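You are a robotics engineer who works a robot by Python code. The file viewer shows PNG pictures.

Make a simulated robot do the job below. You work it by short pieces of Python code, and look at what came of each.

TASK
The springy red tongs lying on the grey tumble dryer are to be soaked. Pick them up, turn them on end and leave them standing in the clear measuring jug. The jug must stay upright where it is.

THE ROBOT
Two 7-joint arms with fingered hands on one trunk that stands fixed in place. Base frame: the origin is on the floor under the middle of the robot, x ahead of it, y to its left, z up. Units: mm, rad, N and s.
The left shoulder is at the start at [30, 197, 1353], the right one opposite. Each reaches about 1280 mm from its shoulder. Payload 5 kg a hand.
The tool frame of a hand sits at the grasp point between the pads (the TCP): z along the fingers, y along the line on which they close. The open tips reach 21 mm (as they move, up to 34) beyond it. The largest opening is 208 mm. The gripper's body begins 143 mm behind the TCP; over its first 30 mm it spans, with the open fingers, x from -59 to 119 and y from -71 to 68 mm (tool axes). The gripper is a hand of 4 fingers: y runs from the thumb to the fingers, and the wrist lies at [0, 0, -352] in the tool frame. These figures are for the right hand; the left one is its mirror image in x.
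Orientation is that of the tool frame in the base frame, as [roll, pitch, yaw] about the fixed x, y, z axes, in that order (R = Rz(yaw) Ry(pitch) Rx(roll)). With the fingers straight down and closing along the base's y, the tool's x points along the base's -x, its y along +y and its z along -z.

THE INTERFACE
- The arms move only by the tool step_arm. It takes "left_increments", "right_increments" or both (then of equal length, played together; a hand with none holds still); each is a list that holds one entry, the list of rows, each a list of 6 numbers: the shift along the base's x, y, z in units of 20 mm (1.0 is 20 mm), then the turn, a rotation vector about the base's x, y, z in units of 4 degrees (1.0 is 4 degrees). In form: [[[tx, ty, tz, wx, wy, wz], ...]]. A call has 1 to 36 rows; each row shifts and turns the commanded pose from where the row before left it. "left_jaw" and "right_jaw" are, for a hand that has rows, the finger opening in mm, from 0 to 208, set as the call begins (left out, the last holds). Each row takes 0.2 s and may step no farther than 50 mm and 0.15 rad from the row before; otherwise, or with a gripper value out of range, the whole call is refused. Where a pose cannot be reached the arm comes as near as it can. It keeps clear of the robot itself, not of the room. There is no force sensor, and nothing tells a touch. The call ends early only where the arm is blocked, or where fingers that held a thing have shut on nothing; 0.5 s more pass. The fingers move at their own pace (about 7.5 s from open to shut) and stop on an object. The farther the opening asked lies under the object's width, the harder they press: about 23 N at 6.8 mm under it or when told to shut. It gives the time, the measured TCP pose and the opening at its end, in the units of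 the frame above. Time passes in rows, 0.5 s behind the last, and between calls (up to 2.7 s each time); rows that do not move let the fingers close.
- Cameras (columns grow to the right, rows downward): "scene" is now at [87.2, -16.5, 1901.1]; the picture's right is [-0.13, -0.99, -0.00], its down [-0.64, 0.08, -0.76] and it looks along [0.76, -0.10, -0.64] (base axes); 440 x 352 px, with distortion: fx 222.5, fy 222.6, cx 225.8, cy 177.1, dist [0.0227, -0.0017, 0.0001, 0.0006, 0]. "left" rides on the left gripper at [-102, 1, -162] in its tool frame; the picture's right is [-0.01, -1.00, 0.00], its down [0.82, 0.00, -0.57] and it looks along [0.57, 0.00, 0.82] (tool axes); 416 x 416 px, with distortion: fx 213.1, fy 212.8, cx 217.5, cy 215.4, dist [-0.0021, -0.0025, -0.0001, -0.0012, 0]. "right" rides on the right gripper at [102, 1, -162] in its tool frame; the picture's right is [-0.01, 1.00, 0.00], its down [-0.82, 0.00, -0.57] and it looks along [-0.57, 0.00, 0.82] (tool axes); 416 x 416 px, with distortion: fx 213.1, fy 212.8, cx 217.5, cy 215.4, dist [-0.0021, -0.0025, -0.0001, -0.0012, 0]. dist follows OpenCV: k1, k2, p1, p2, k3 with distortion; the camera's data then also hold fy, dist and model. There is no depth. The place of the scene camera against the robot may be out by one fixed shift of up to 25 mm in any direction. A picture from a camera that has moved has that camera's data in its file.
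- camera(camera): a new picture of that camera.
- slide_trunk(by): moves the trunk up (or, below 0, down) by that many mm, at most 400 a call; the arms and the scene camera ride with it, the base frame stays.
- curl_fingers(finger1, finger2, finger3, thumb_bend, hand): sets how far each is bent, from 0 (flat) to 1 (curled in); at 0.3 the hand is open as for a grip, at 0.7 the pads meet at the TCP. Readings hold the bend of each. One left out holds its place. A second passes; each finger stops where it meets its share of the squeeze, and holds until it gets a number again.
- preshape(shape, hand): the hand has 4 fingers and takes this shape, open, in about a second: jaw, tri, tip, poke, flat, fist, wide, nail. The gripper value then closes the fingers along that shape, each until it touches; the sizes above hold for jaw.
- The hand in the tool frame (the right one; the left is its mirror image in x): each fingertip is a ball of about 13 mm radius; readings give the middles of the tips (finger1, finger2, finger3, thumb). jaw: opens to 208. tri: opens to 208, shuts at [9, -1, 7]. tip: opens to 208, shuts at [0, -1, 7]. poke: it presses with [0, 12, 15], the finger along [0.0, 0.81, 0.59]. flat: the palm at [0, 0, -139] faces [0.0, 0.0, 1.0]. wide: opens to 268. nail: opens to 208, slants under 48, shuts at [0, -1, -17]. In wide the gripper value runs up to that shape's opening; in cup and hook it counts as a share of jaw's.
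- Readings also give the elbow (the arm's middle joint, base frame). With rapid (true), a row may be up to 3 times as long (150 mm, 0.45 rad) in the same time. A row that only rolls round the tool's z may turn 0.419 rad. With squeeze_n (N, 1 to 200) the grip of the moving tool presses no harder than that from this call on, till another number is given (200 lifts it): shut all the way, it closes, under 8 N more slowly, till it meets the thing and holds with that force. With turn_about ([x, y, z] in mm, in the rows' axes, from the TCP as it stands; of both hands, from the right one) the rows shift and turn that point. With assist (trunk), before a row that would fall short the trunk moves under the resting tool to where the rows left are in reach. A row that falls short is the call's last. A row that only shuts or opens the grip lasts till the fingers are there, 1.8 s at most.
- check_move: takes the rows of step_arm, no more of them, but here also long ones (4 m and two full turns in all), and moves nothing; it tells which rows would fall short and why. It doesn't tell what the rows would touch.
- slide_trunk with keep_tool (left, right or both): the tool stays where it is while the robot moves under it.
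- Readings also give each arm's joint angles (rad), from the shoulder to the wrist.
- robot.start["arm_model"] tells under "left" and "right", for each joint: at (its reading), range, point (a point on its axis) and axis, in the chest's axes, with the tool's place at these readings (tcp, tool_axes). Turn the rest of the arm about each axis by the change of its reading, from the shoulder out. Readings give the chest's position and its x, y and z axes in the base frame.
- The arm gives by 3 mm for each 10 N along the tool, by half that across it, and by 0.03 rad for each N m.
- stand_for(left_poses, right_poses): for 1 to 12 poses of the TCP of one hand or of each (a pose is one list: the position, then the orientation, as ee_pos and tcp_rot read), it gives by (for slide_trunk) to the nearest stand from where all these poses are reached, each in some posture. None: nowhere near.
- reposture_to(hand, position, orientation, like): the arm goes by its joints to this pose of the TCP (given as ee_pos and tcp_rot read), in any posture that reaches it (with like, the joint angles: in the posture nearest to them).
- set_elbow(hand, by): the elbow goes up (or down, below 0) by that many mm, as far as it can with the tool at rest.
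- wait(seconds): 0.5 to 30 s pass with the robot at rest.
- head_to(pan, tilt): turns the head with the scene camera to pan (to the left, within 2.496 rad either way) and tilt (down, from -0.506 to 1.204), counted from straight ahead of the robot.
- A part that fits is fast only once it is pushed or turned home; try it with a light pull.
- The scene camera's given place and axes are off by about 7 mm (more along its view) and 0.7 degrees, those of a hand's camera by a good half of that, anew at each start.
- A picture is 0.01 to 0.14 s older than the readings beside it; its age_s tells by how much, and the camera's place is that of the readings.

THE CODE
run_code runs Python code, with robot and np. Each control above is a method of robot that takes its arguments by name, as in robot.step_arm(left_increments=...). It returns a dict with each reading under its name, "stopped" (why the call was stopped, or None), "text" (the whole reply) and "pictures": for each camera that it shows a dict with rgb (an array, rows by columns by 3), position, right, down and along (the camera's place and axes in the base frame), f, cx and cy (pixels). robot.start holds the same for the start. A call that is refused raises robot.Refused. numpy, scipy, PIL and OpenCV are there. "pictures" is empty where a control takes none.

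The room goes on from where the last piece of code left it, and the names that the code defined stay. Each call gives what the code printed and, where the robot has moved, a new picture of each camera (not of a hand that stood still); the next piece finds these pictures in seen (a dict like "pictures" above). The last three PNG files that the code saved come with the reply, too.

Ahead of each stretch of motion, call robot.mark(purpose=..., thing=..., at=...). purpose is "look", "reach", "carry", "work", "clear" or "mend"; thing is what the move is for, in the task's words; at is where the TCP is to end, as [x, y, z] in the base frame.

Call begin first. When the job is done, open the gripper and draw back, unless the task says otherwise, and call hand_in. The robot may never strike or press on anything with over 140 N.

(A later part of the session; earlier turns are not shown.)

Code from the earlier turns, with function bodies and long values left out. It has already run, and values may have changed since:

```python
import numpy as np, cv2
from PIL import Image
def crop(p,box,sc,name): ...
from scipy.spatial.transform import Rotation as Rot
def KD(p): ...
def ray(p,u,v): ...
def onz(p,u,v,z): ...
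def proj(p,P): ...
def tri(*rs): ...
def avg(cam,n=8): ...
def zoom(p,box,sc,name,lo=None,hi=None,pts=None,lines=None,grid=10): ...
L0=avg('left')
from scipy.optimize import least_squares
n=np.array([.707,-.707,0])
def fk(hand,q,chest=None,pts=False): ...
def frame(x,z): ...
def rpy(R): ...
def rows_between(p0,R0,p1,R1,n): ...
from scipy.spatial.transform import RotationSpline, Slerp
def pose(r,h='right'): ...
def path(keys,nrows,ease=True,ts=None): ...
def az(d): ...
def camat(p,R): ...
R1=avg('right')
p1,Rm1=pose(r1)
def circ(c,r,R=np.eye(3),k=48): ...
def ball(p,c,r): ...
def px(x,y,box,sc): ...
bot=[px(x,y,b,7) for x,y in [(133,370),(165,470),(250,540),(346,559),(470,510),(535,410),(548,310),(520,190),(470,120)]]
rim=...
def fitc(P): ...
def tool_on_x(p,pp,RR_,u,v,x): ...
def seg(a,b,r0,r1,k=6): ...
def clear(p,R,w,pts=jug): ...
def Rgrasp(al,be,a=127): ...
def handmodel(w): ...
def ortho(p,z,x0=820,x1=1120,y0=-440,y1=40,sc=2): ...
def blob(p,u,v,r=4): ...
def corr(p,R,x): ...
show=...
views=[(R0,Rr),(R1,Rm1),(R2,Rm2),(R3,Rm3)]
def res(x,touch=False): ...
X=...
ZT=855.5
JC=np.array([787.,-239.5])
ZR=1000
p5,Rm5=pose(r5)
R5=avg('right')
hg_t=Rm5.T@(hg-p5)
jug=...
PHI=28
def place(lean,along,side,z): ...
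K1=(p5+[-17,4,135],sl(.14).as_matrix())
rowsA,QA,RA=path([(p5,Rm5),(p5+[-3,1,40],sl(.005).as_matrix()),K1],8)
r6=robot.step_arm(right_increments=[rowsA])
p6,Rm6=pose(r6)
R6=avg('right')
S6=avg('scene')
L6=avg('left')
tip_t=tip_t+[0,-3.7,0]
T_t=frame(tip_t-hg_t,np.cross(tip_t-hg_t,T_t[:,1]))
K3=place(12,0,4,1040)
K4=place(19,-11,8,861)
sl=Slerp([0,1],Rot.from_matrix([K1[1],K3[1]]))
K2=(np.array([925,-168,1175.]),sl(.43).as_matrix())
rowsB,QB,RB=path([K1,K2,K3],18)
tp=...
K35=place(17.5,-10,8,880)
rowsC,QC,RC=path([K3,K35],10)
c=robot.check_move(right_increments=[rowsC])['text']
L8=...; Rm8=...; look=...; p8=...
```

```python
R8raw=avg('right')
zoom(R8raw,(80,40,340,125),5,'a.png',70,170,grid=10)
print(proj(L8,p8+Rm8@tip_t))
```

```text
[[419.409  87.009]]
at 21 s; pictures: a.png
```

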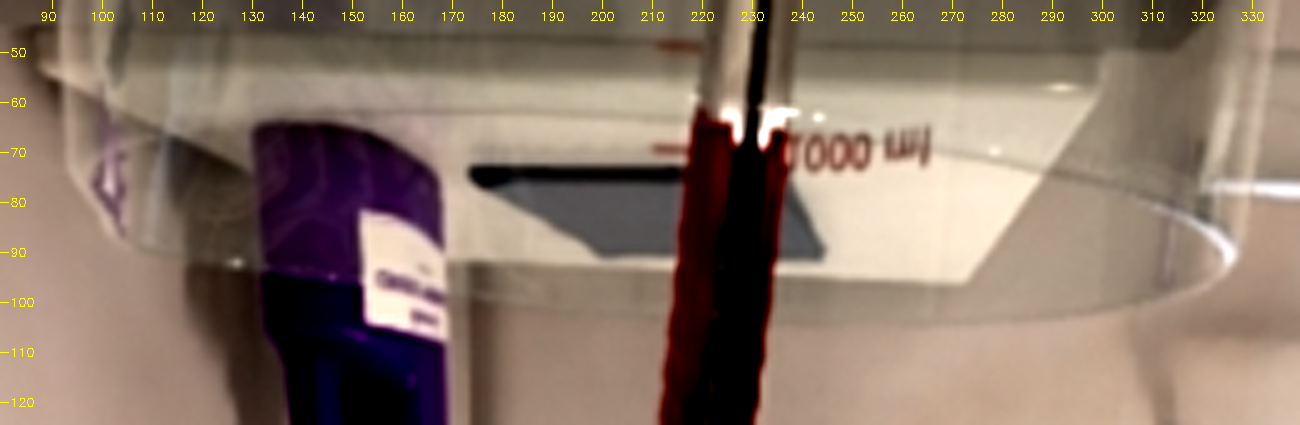

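```python
rim8=[px(x,y,(80,40),5) for x,y in [(460,110),(560,115),(950,146),(1060,172),(1160,208),(1232,255),(1190,288),(1100,312),(980,322),(850,324),(600,316),(480,302)]]
def cdist(cam,c,r,uvs):
    L=proj(cam,circ(c,r,k=361));out=[]
    for q in uvs:
        i=np.linalg.norm(L[:-1]-q,axis=1).argmin();t=L[i+1]-L[i];t/=np.linalg.norm(t);d=q-L[i];out.append(t[0]*d[1]-t[1]*d[0])
    return np.array(out)
def res2(y,touch):
    x=y[:17];cx,cy,zr,rr,rb=y[17:]
    c1=corr(R1,Rm1,x);c8=corr(R8raw,Rm8,x)
    return np.r_[res(x,touch),cdist(c1,[cx,cy,zr],rr,rim)/1.,cdist(c1,[cx,cy,x[6]+4],rb,bot)/1.,cdist(c8,[cx,cy,zr],rr,rim8)/1.5]
for t in (False,True):
    so=least_squares(res2,np.r_[X,*JC,995,58,48],args=(t,),diff_step=None);Y=so.x;print(Y[:7],Y[17:],so.cost)
    c0,c1,c2,c3=[corr(*v,Y) for v in views]
    cap=tri(ray(c0,314,272.5),ray(c2,216,213),ray(c3,214,244))[0]
    tps=[onz(c1,375.8,36.7,Y[6]+16),onz(c1,407,58.5,Y[6]+16)];print(cap,[np.linalg.norm((t_-cap)[:2]) for t_ in tps])
    c5=corr(R5,Rm5,Y);h=onz(c5,209,248,cap[2]);h[2]=(cap[2]+Y[6])/2;print(Rm5.T@(h-p5),hg_t)
```

```text
[  6.549   2.485  -4.838  -0.007  -0.004   0.001 851.695] [ 788.103 -239.03   996.209   58.307   47.833] 15.376235455675069
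[1029.322 -205.974  880.166] [np.float64(263.491142295497), np.float64(263.1758855336848)]
[-52.078  -9.905  15.055] [-50.571  -9.242  11.394]
[  7.742   2.239  -6.356  -0.009  -0.006  -0.    854.475] [ 788.149 -238.346  995.214   58.844   47.564] 18.67145614534789
[1028.348 -204.45   882.91 ] [np.float64(262.7812541794588), np.float64(262.35915029564)]
[-50.133  -9.496  12.139] [-50.571  -9.242  11.394]
at 21 s; pictures: none, as the robot has not moved
```

```python
JC=np.array([788.1,-238.7]);ZR=995.5;ZT=853.5
K4=place(20.3,-12,6,860)
rowsD,QD,RD=path([(p8,Rm8),K4],4)
r9=robot.step_arm(right_increments=[rowsD]);show(r9)
p9,Rm9=pose(r9);print(K4[0],p9+Rm9@tip_t,np.array(r9['right_fingertips'])@Rm9.T+p9)
R9,S9,L9=look(r9)
```

```text
time: 22.8
right_ee_pos: [832.5, -205.3, 1061.2]
right_tcp_rot: [-2.906, 1.288, -2.262]
right_gripper_width: 15.1
right_shape: jaw
right_bend: [0.67, 0.69, 0.7, 0.67]
right_fingertips: [[37.1, 20.2, 7.5], [0.2, 17.6, 6.9], [-36.9, 13.5, 7.2], [0.8, -19.6, 4.2]]
right_joint angles: [0.054, 0.925, -0.518, 1.929, -1.051, -1.248, -1.396]
right_elbow: [433.3, -324.7, 1581.6]
right joints allow a turn about the tool's z of: [4.712, -2.618]
trunk travel left (down, up): [-205.0, 285.0]
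chest position: [6.2, -1.7, 1350.8]
chest axes: [[1.0, 0.0, -0.0043], [0.0, 1.0, 0.0006], [0.0043, -0.0006, 1.0]]
head pan, tilt: [-0.129, 0.696] None
[ 831.503 -206.142 1060.229] [ 776.439 -238.811  860.86 ] [[ 819.466 -192.987 1022.223]
 [ 827.141 -187.457 1057.989]
 [ 836.459 -182.559 1093.801]
 [ 847.497 -218.609 1060.569]]
at 23 s; pictures: scene, right, a.png, b.png, c.png
```

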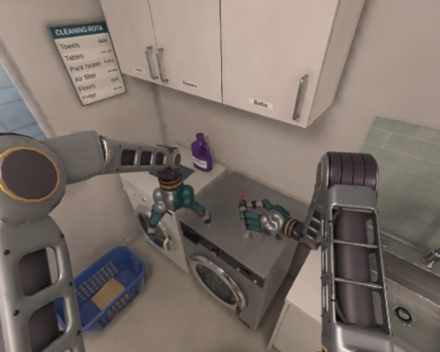

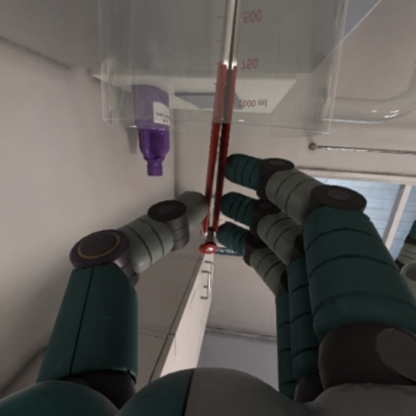

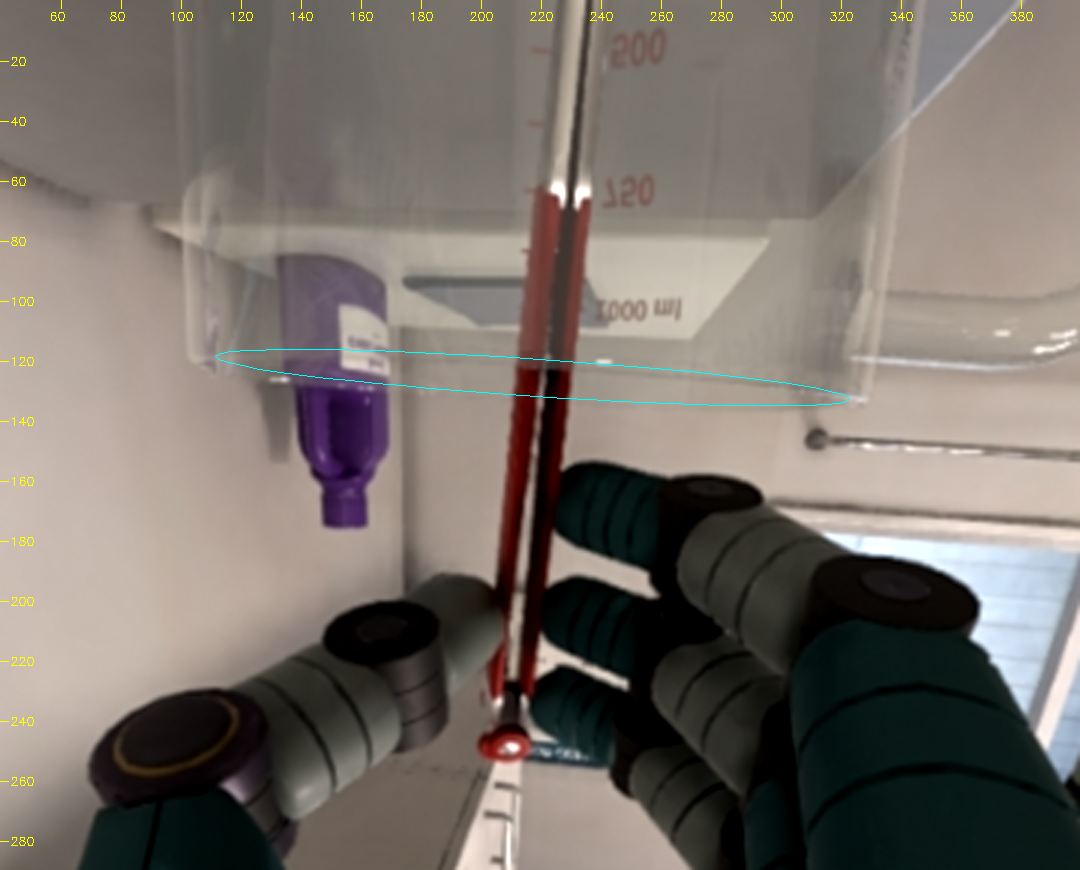

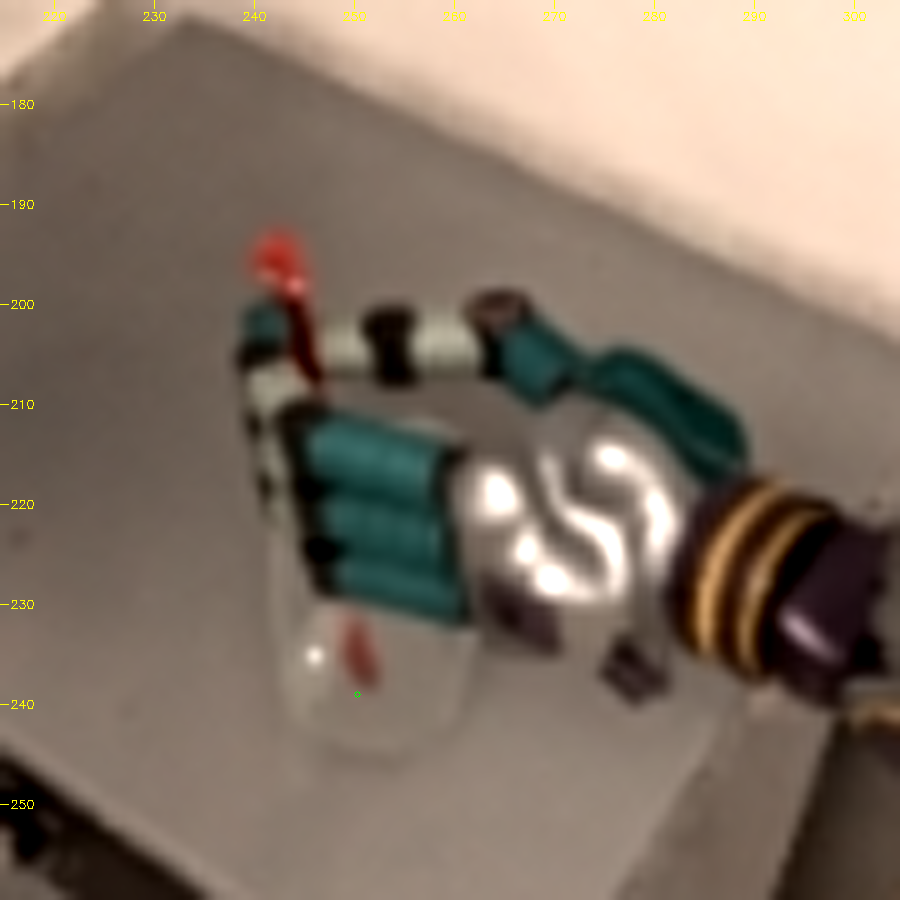

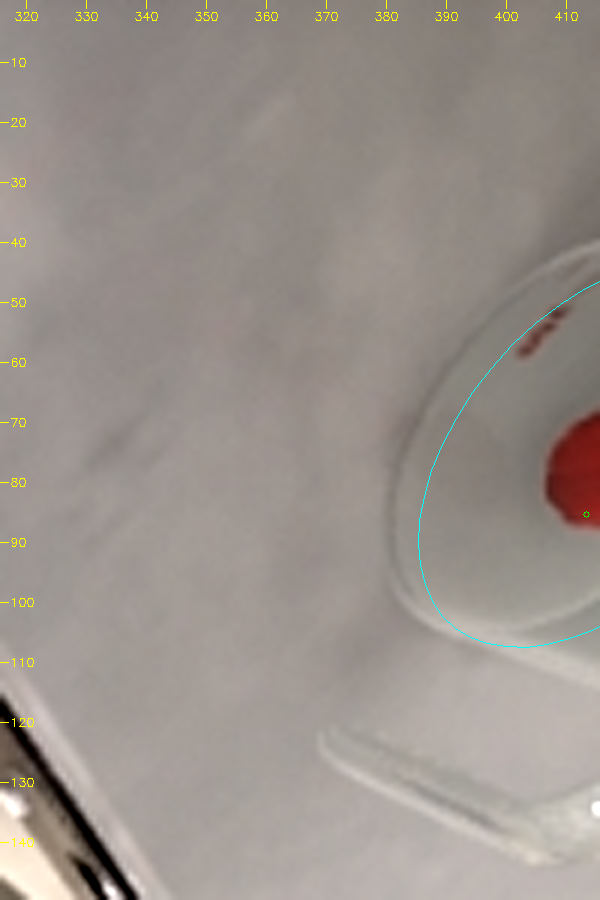

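```python
pend=p9-120*az(PHI)+[0,0,95]
robot.mark(purpose='clear',thing='red tongs',at=list(map(float,pend.round())))
r10=robot.curl_fingers(hand='right',finger1=0.59,finger2=0.61,finger3=0.69,thumb_bend=0.63);show(r10)
R10,S10,L10=look(r10)
```

```text
time: 24.0
right_ee_pos: [832.0, -206.9, 1060.7]
right_tcp_rot: [-2.906, 1.286, -2.262]
right_gripper_width: 65.3
right_shape: fingers
right_bend: [0.59, 0.62, 0.69, 0.65]
right_fingertips: [[36.8, 41.4, 6.5], [-0.3, 35.4, 6.2], [-37.0, 16.4, 9.4], [-0.1, -30.2, 7.1]]
right_joint angles: [0.054, 0.923, -0.52, 1.93, -1.052, -1.246, -1.396]
right_elbow: [433.3, -324.7, 1581.6]
trunk travel left (down, up): [-205.0, 285.0]
chest position: [6.2, -1.9, 1350.8]
chest axes: [[1.0, -0.0001, -0.0043], [0.0001, 1.0, 0.0007], [0.0043, -0.0007, 1.0]]
head pan, tilt: [-0.129, 0.696] None
at 24 s; pictures: scene, right, a.png, b.png, c.png
```

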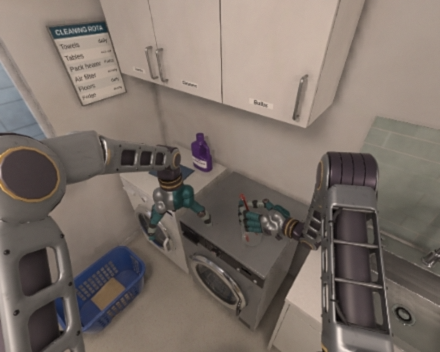

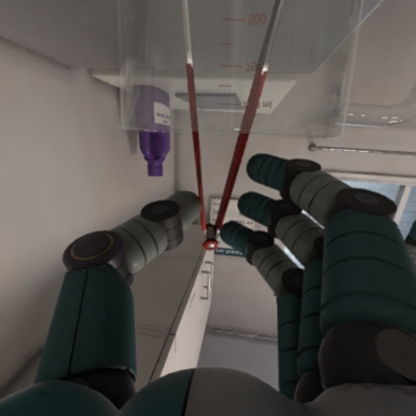

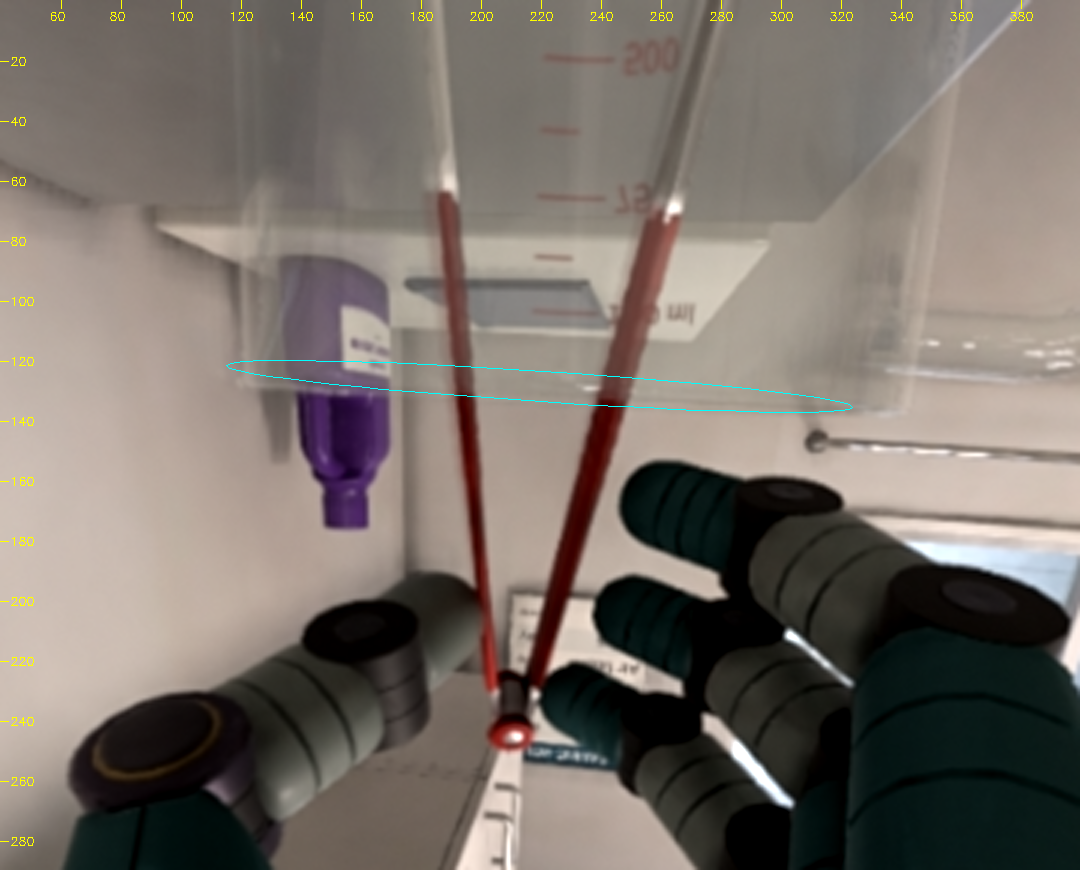

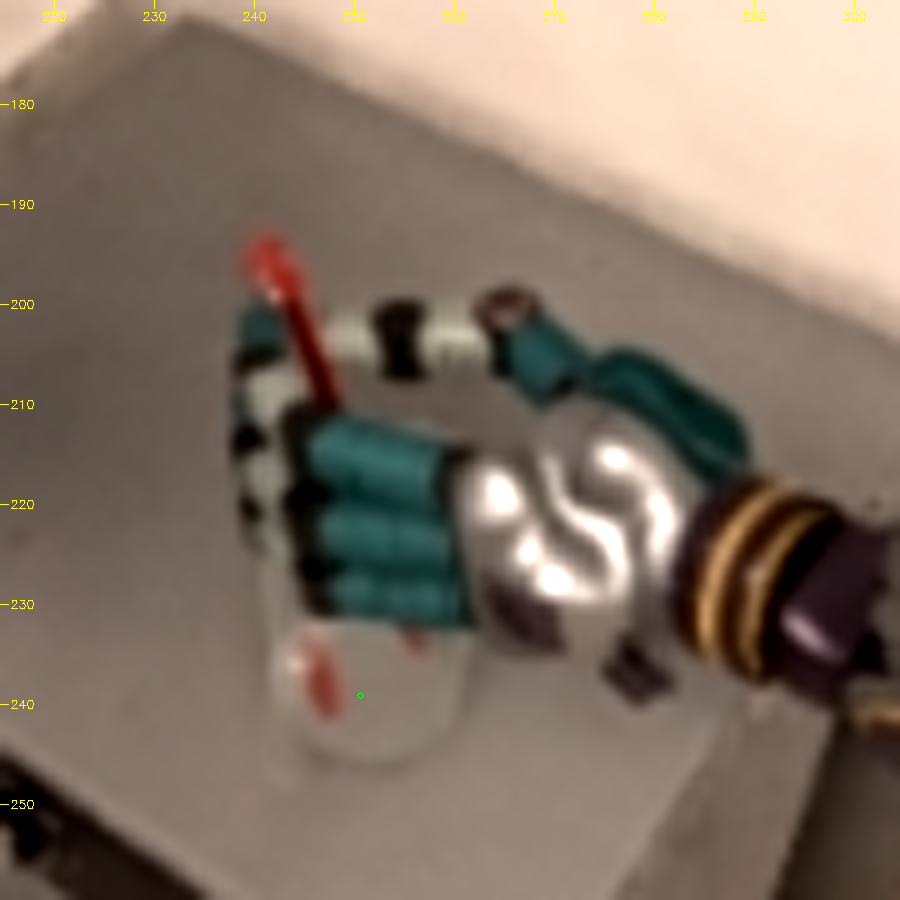

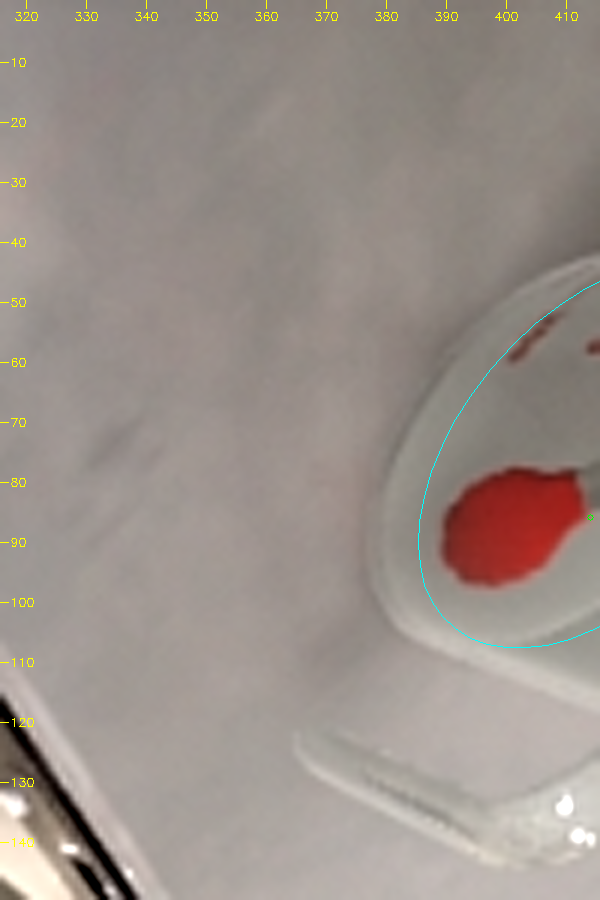

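```python
X=Y[:17]
p10,Rm10=pose(r10)
R10b=corr(avg('right'),Rm10,X);L10b=avg('left')
print(np.abs(R10b['f32']-R10['f32']).mean(),np.abs(L10b['f32']-L10['f32']).mean())
zoom(R9,(90,0,416,160),4,'t1.png',50,170,grid=20);zoom(R10b,(90,0,416,160),4,'t2.png',50,170,grid=20)
Image.fromarray(np.vstack([np.array(Image.open('t1.png')),np.array(Image.open('t2.png'))])).save('a.png')
zoom(L9,(346,30,416,160),7,'t1.png',50,125);zoom(L10b,(346,30,416,160),7,'t2.png',50,125)
im=np.hstack([np.array(Image.open('t1.png')),np.array(Image.open('t2.png'))])
import os;os.remove('t1.png');os.remove('t2.png');Image.fromarray(im).save('b.png')
zoom(R10b,(160,140,290,270),7,'c.png',0,140)
```

```text
2.8715851 3.6549888
at 24 s; pictures: a.png, b.png, c.png
```

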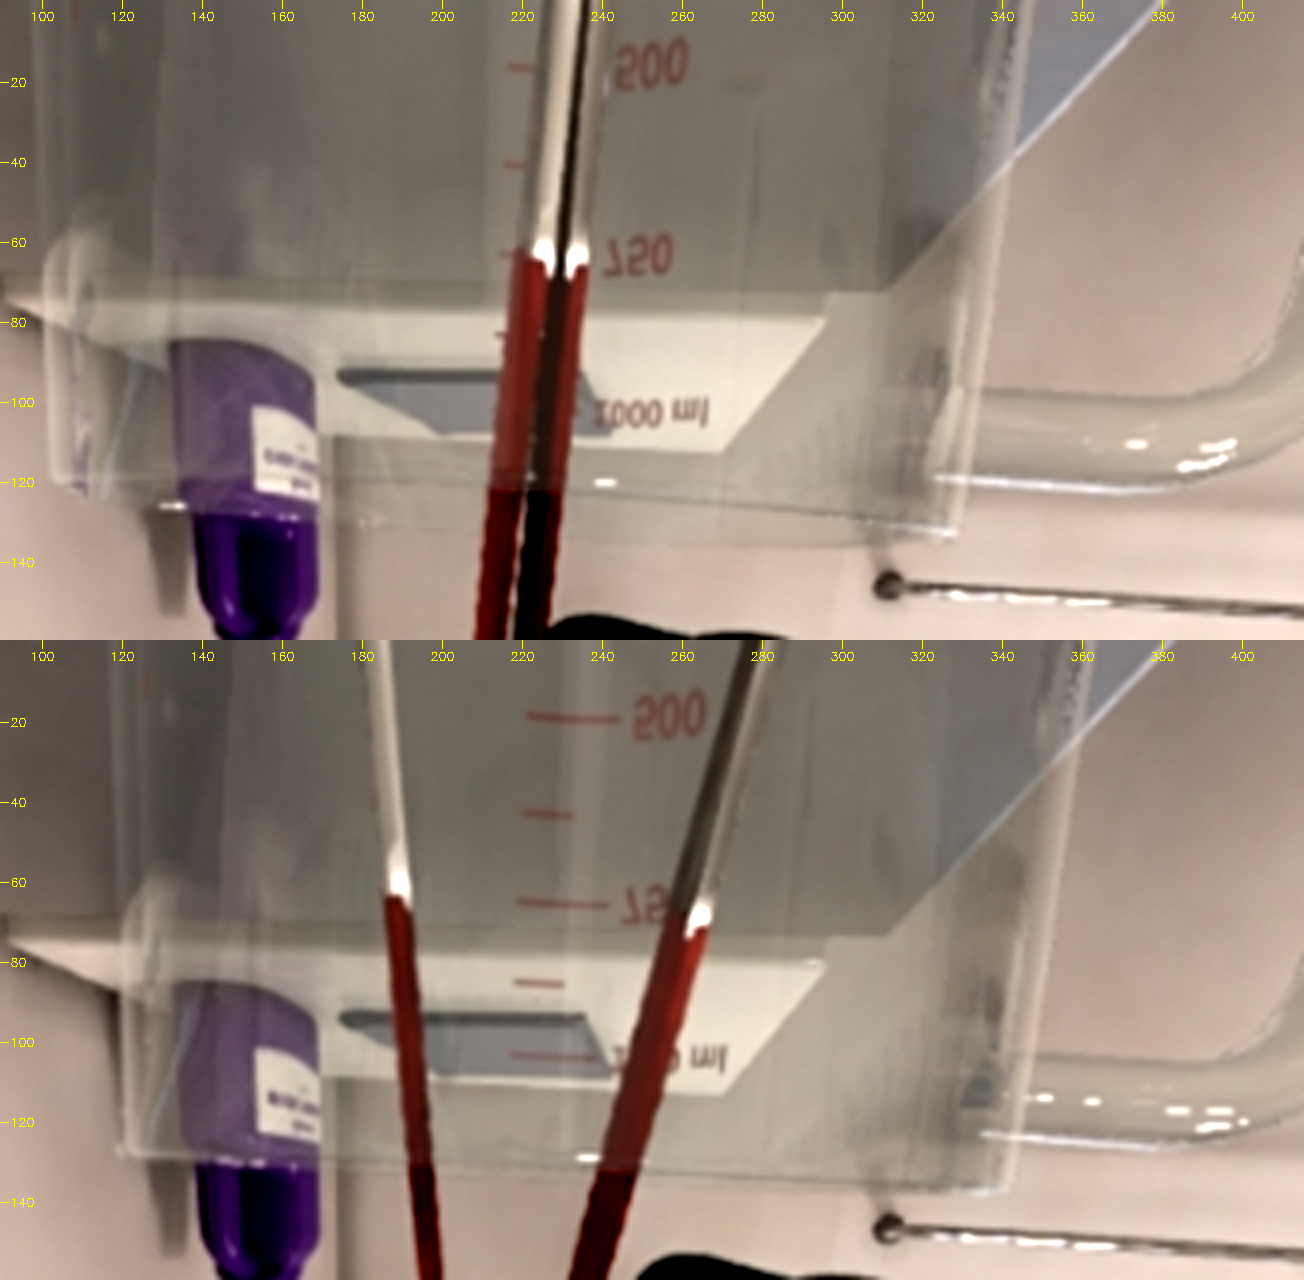

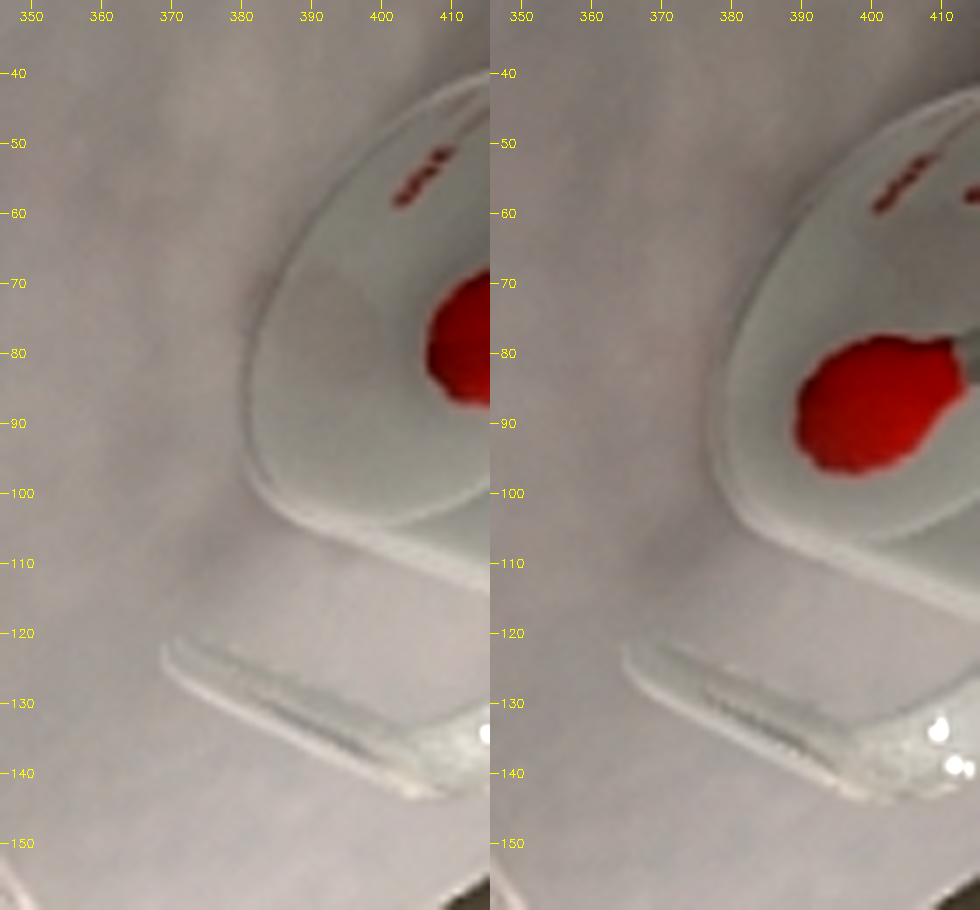

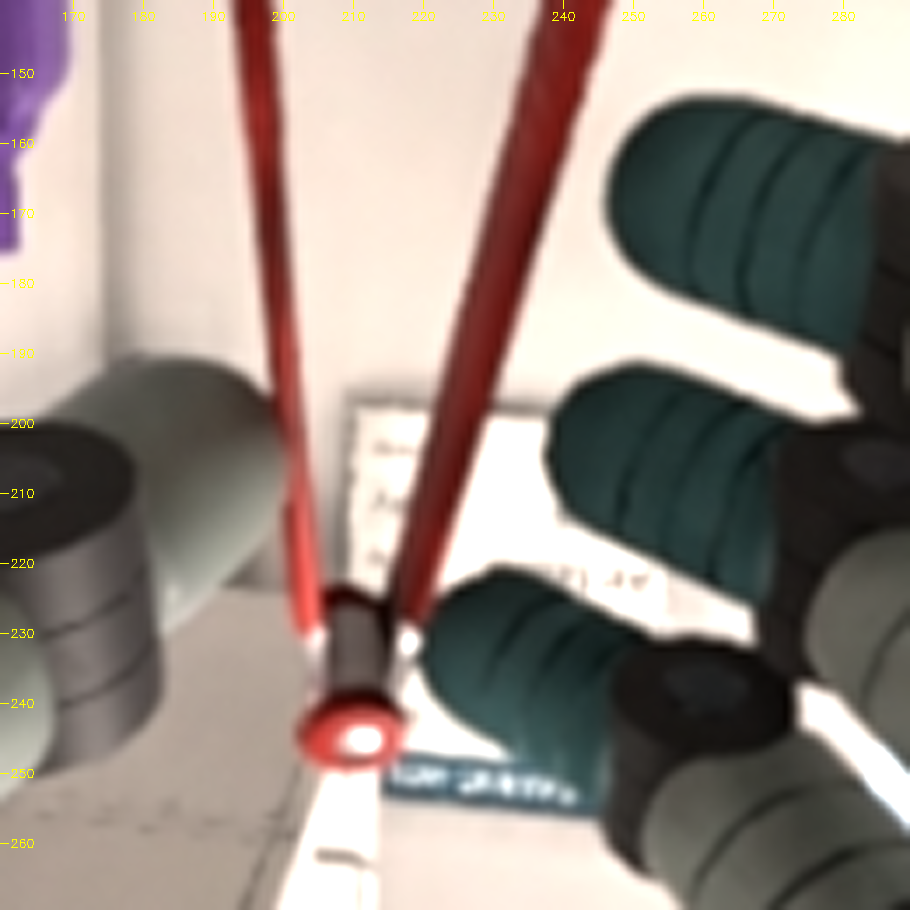

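```python
r11=robot.step_arm(right_increments=[[[0]*6]],right_jaw=80);show(r11)
R11,S11,L11=look(r11)
```

```text
time: 26.1
right_ee_pos: [832.0, -206.6, 1060.3]
right_tcp_rot: [-2.91, 1.285, -2.268]
right_gripper_width: 84.5
right_shape: jaw
right_bend: [0.51, 0.53, 0.55, 0.55]
right_fingertips: [[37.5, 61.0, 7.9], [-0.1, 56.0, 8.0], [-37.6, 52.8, 8.7], [0.1, -55.2, 5.9]]
right_joint angles: [0.054, 0.925, -0.518, 1.93, -1.052, -1.246, -1.395]
right_elbow: [433.3, -324.7, 1581.6]
right joints allow a turn about the tool's z of: [4.712, -2.618]
trunk travel left (down, up): [-205.0, 285.0]
chest position: [6.3, -1.8, 1350.8]
chest axes: [[1.0, 0.0, -0.0044], [0.0, 1.0, 0.0007], [0.0044, -0.0007, 1.0]]
head pan, tilt: [-0.129, 0.696] None
at 26 s; pictures: scene, right, a.png, b.png, c.png
```

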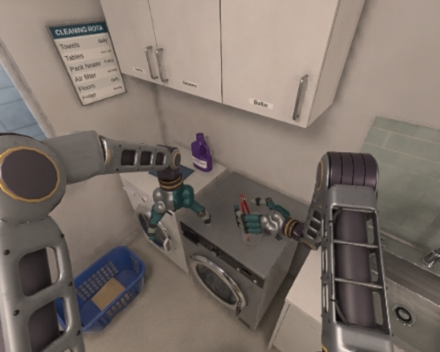

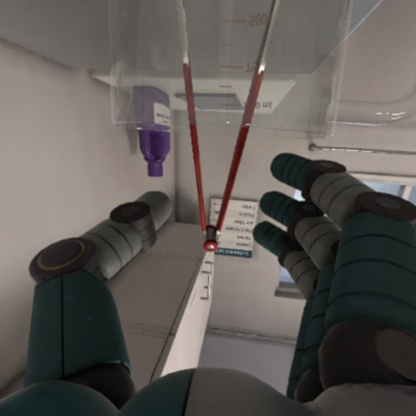

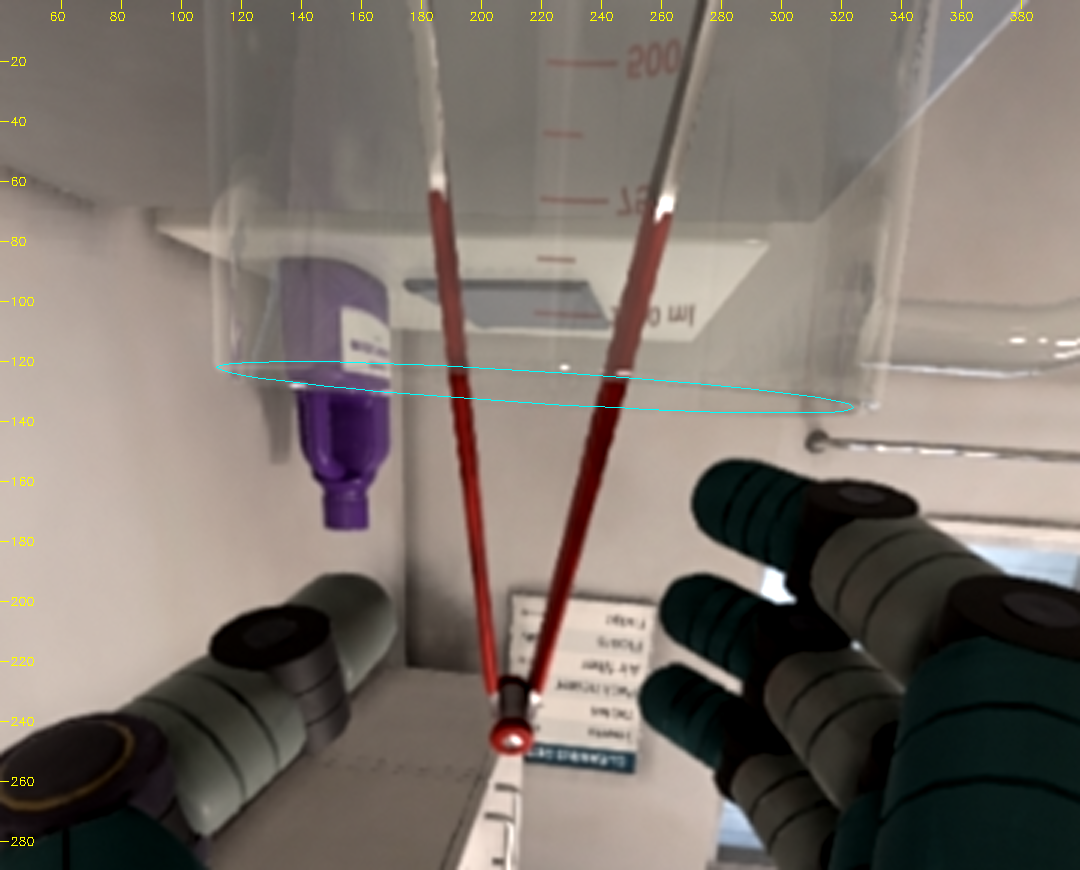

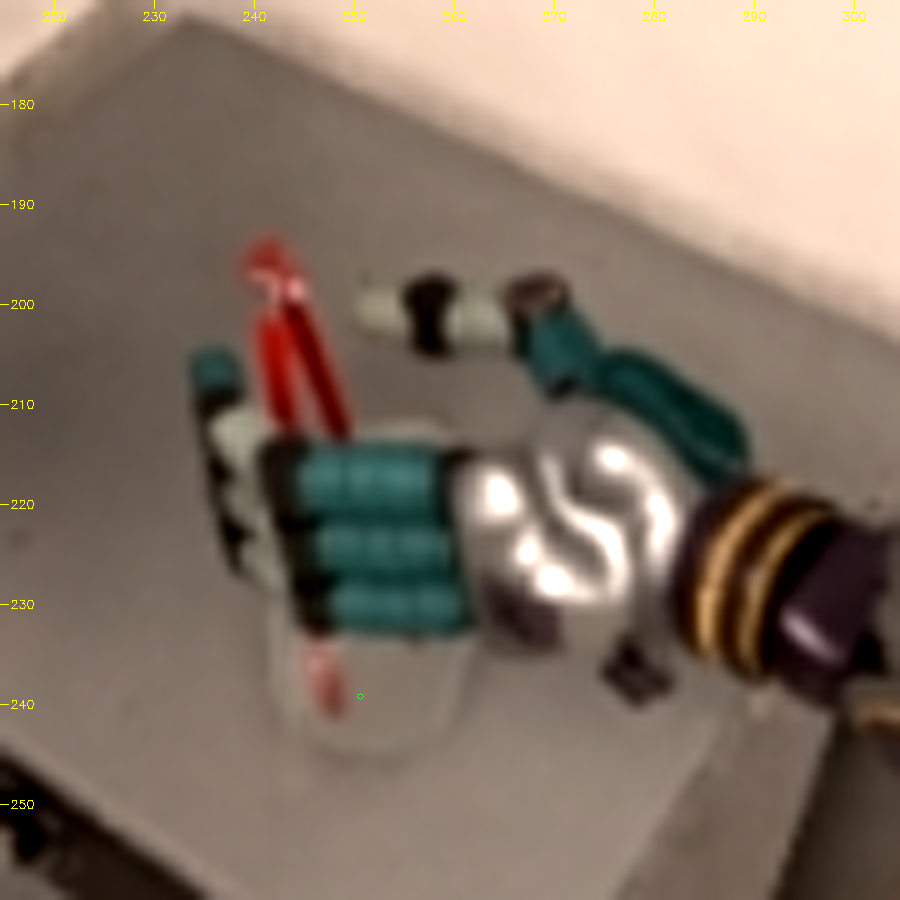

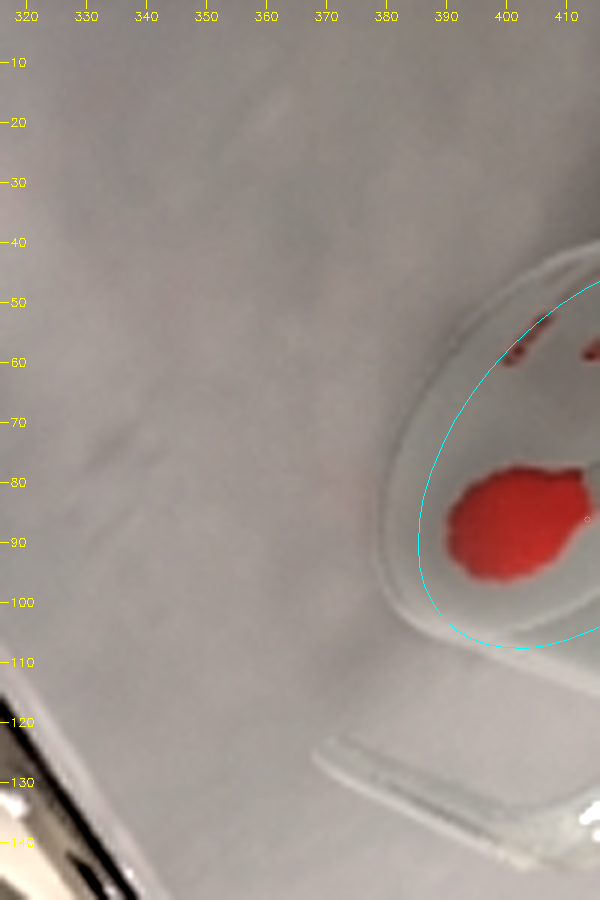

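```python
p11,Rm11=pose(r11)
pend=p11-160*az(PHI)+[0,0,115]
rowsE,QE,RE=path([(p11,Rm11),(pend,Rm11)],9)
c=robot.check_move(right_increments=[rowsE])['text'];print(c)
if c.startswith('every'):
    robot.mark(purpose='clear',thing='red tongs',at=list(map(float,pend.round())))
    r12=robot.step_arm(right_increments=[rowsE],right_jaw=120);show(r12)
    S12=avg('scene');zoom(S12,(205,175,295,260),10,'b.png',40,150)
    L12=avg('left');zoom(L12,(316,0,416,150),6,'c.png',40,130)
```

```text
every row is in reach
right fingertips at the last pose, as now bent (base frame): [[652.0, -236.0, 1132.0], [663.0, -233.0, 1168.0], [671.0, -227.0, 1204.0], [728.0, -322.0, 1176.0]]
time: 28.4
right_ee_pos: [691.9, -281.7, 1174.0]
right_tcp_rot: [-2.912, 1.286, -2.269]
right_gripper_width: 119.4
right_shape: jaw
right_bend: [0.47, 0.47, 0.47, 0.47]
right_fingertips: [[37.5, 73.2, 9.3], [0.1, 71.8, 7.4], [-37.8, 71.9, 7.6], [0.5, -75.5, 6.0]]
right_joint angles: [0.072, 0.579, -0.686, 2.231, -1.316, -1.304, -1.395]
right_elbow: [316.3, -374.3, 1693.2]
right joints allow a turn about the tool's z of: [4.363, -1.92]
trunk travel left (down, up): [-205.0, 285.0]
chest position: [5.3, -1.3, 1351.0]
chest axes: [[1.0, 0.0, -0.0038], [0.0, 1.0, 0.001], [0.0038, -0.001, 1.0]]
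head pan, tilt: [-0.129, 0.696] None
at 28 s; pictures: scene, right, b.png, c.png
```

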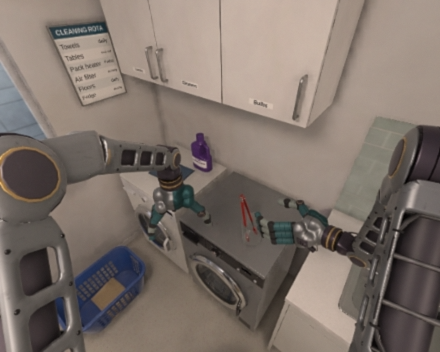

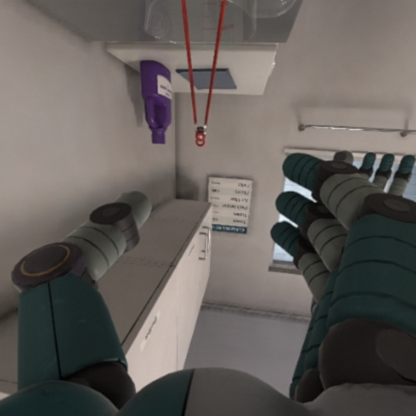

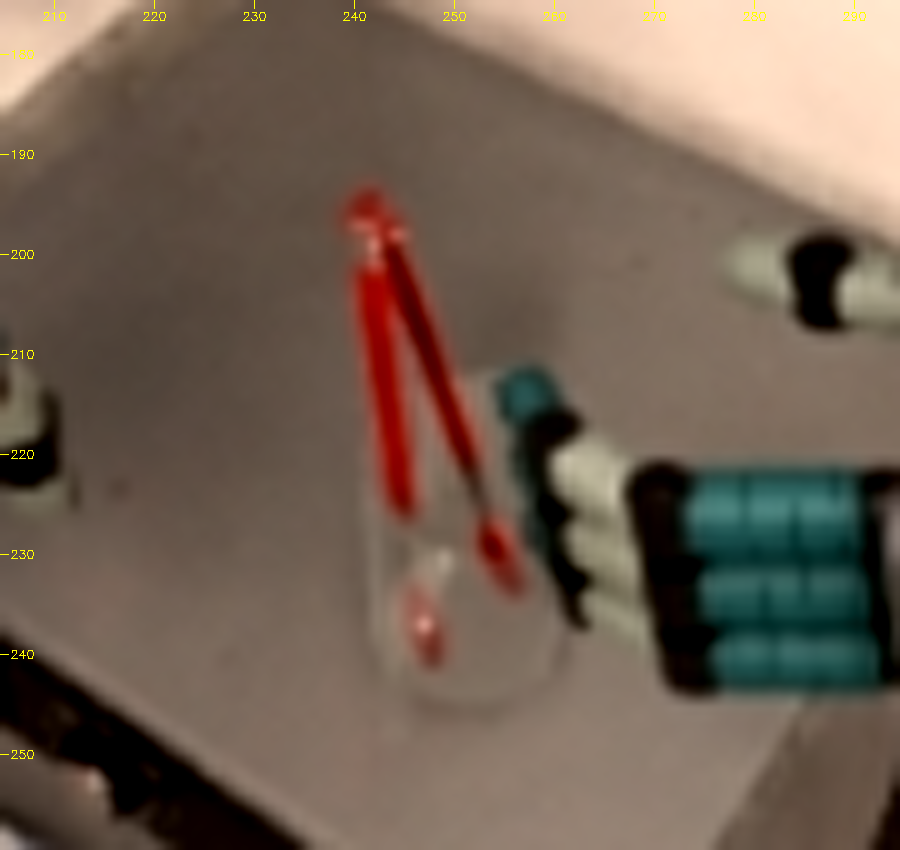

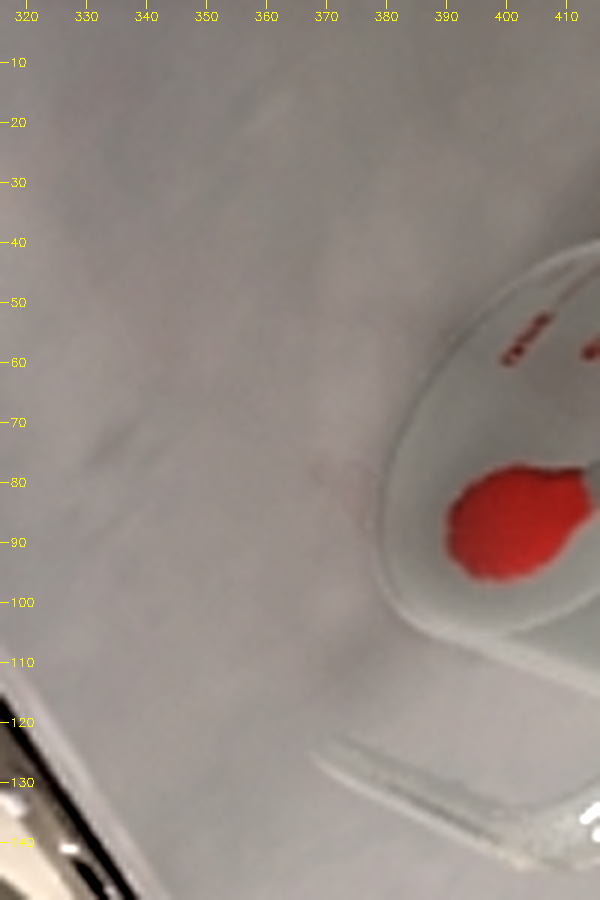

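Request:
hand_in()

```text
Handed in.
```

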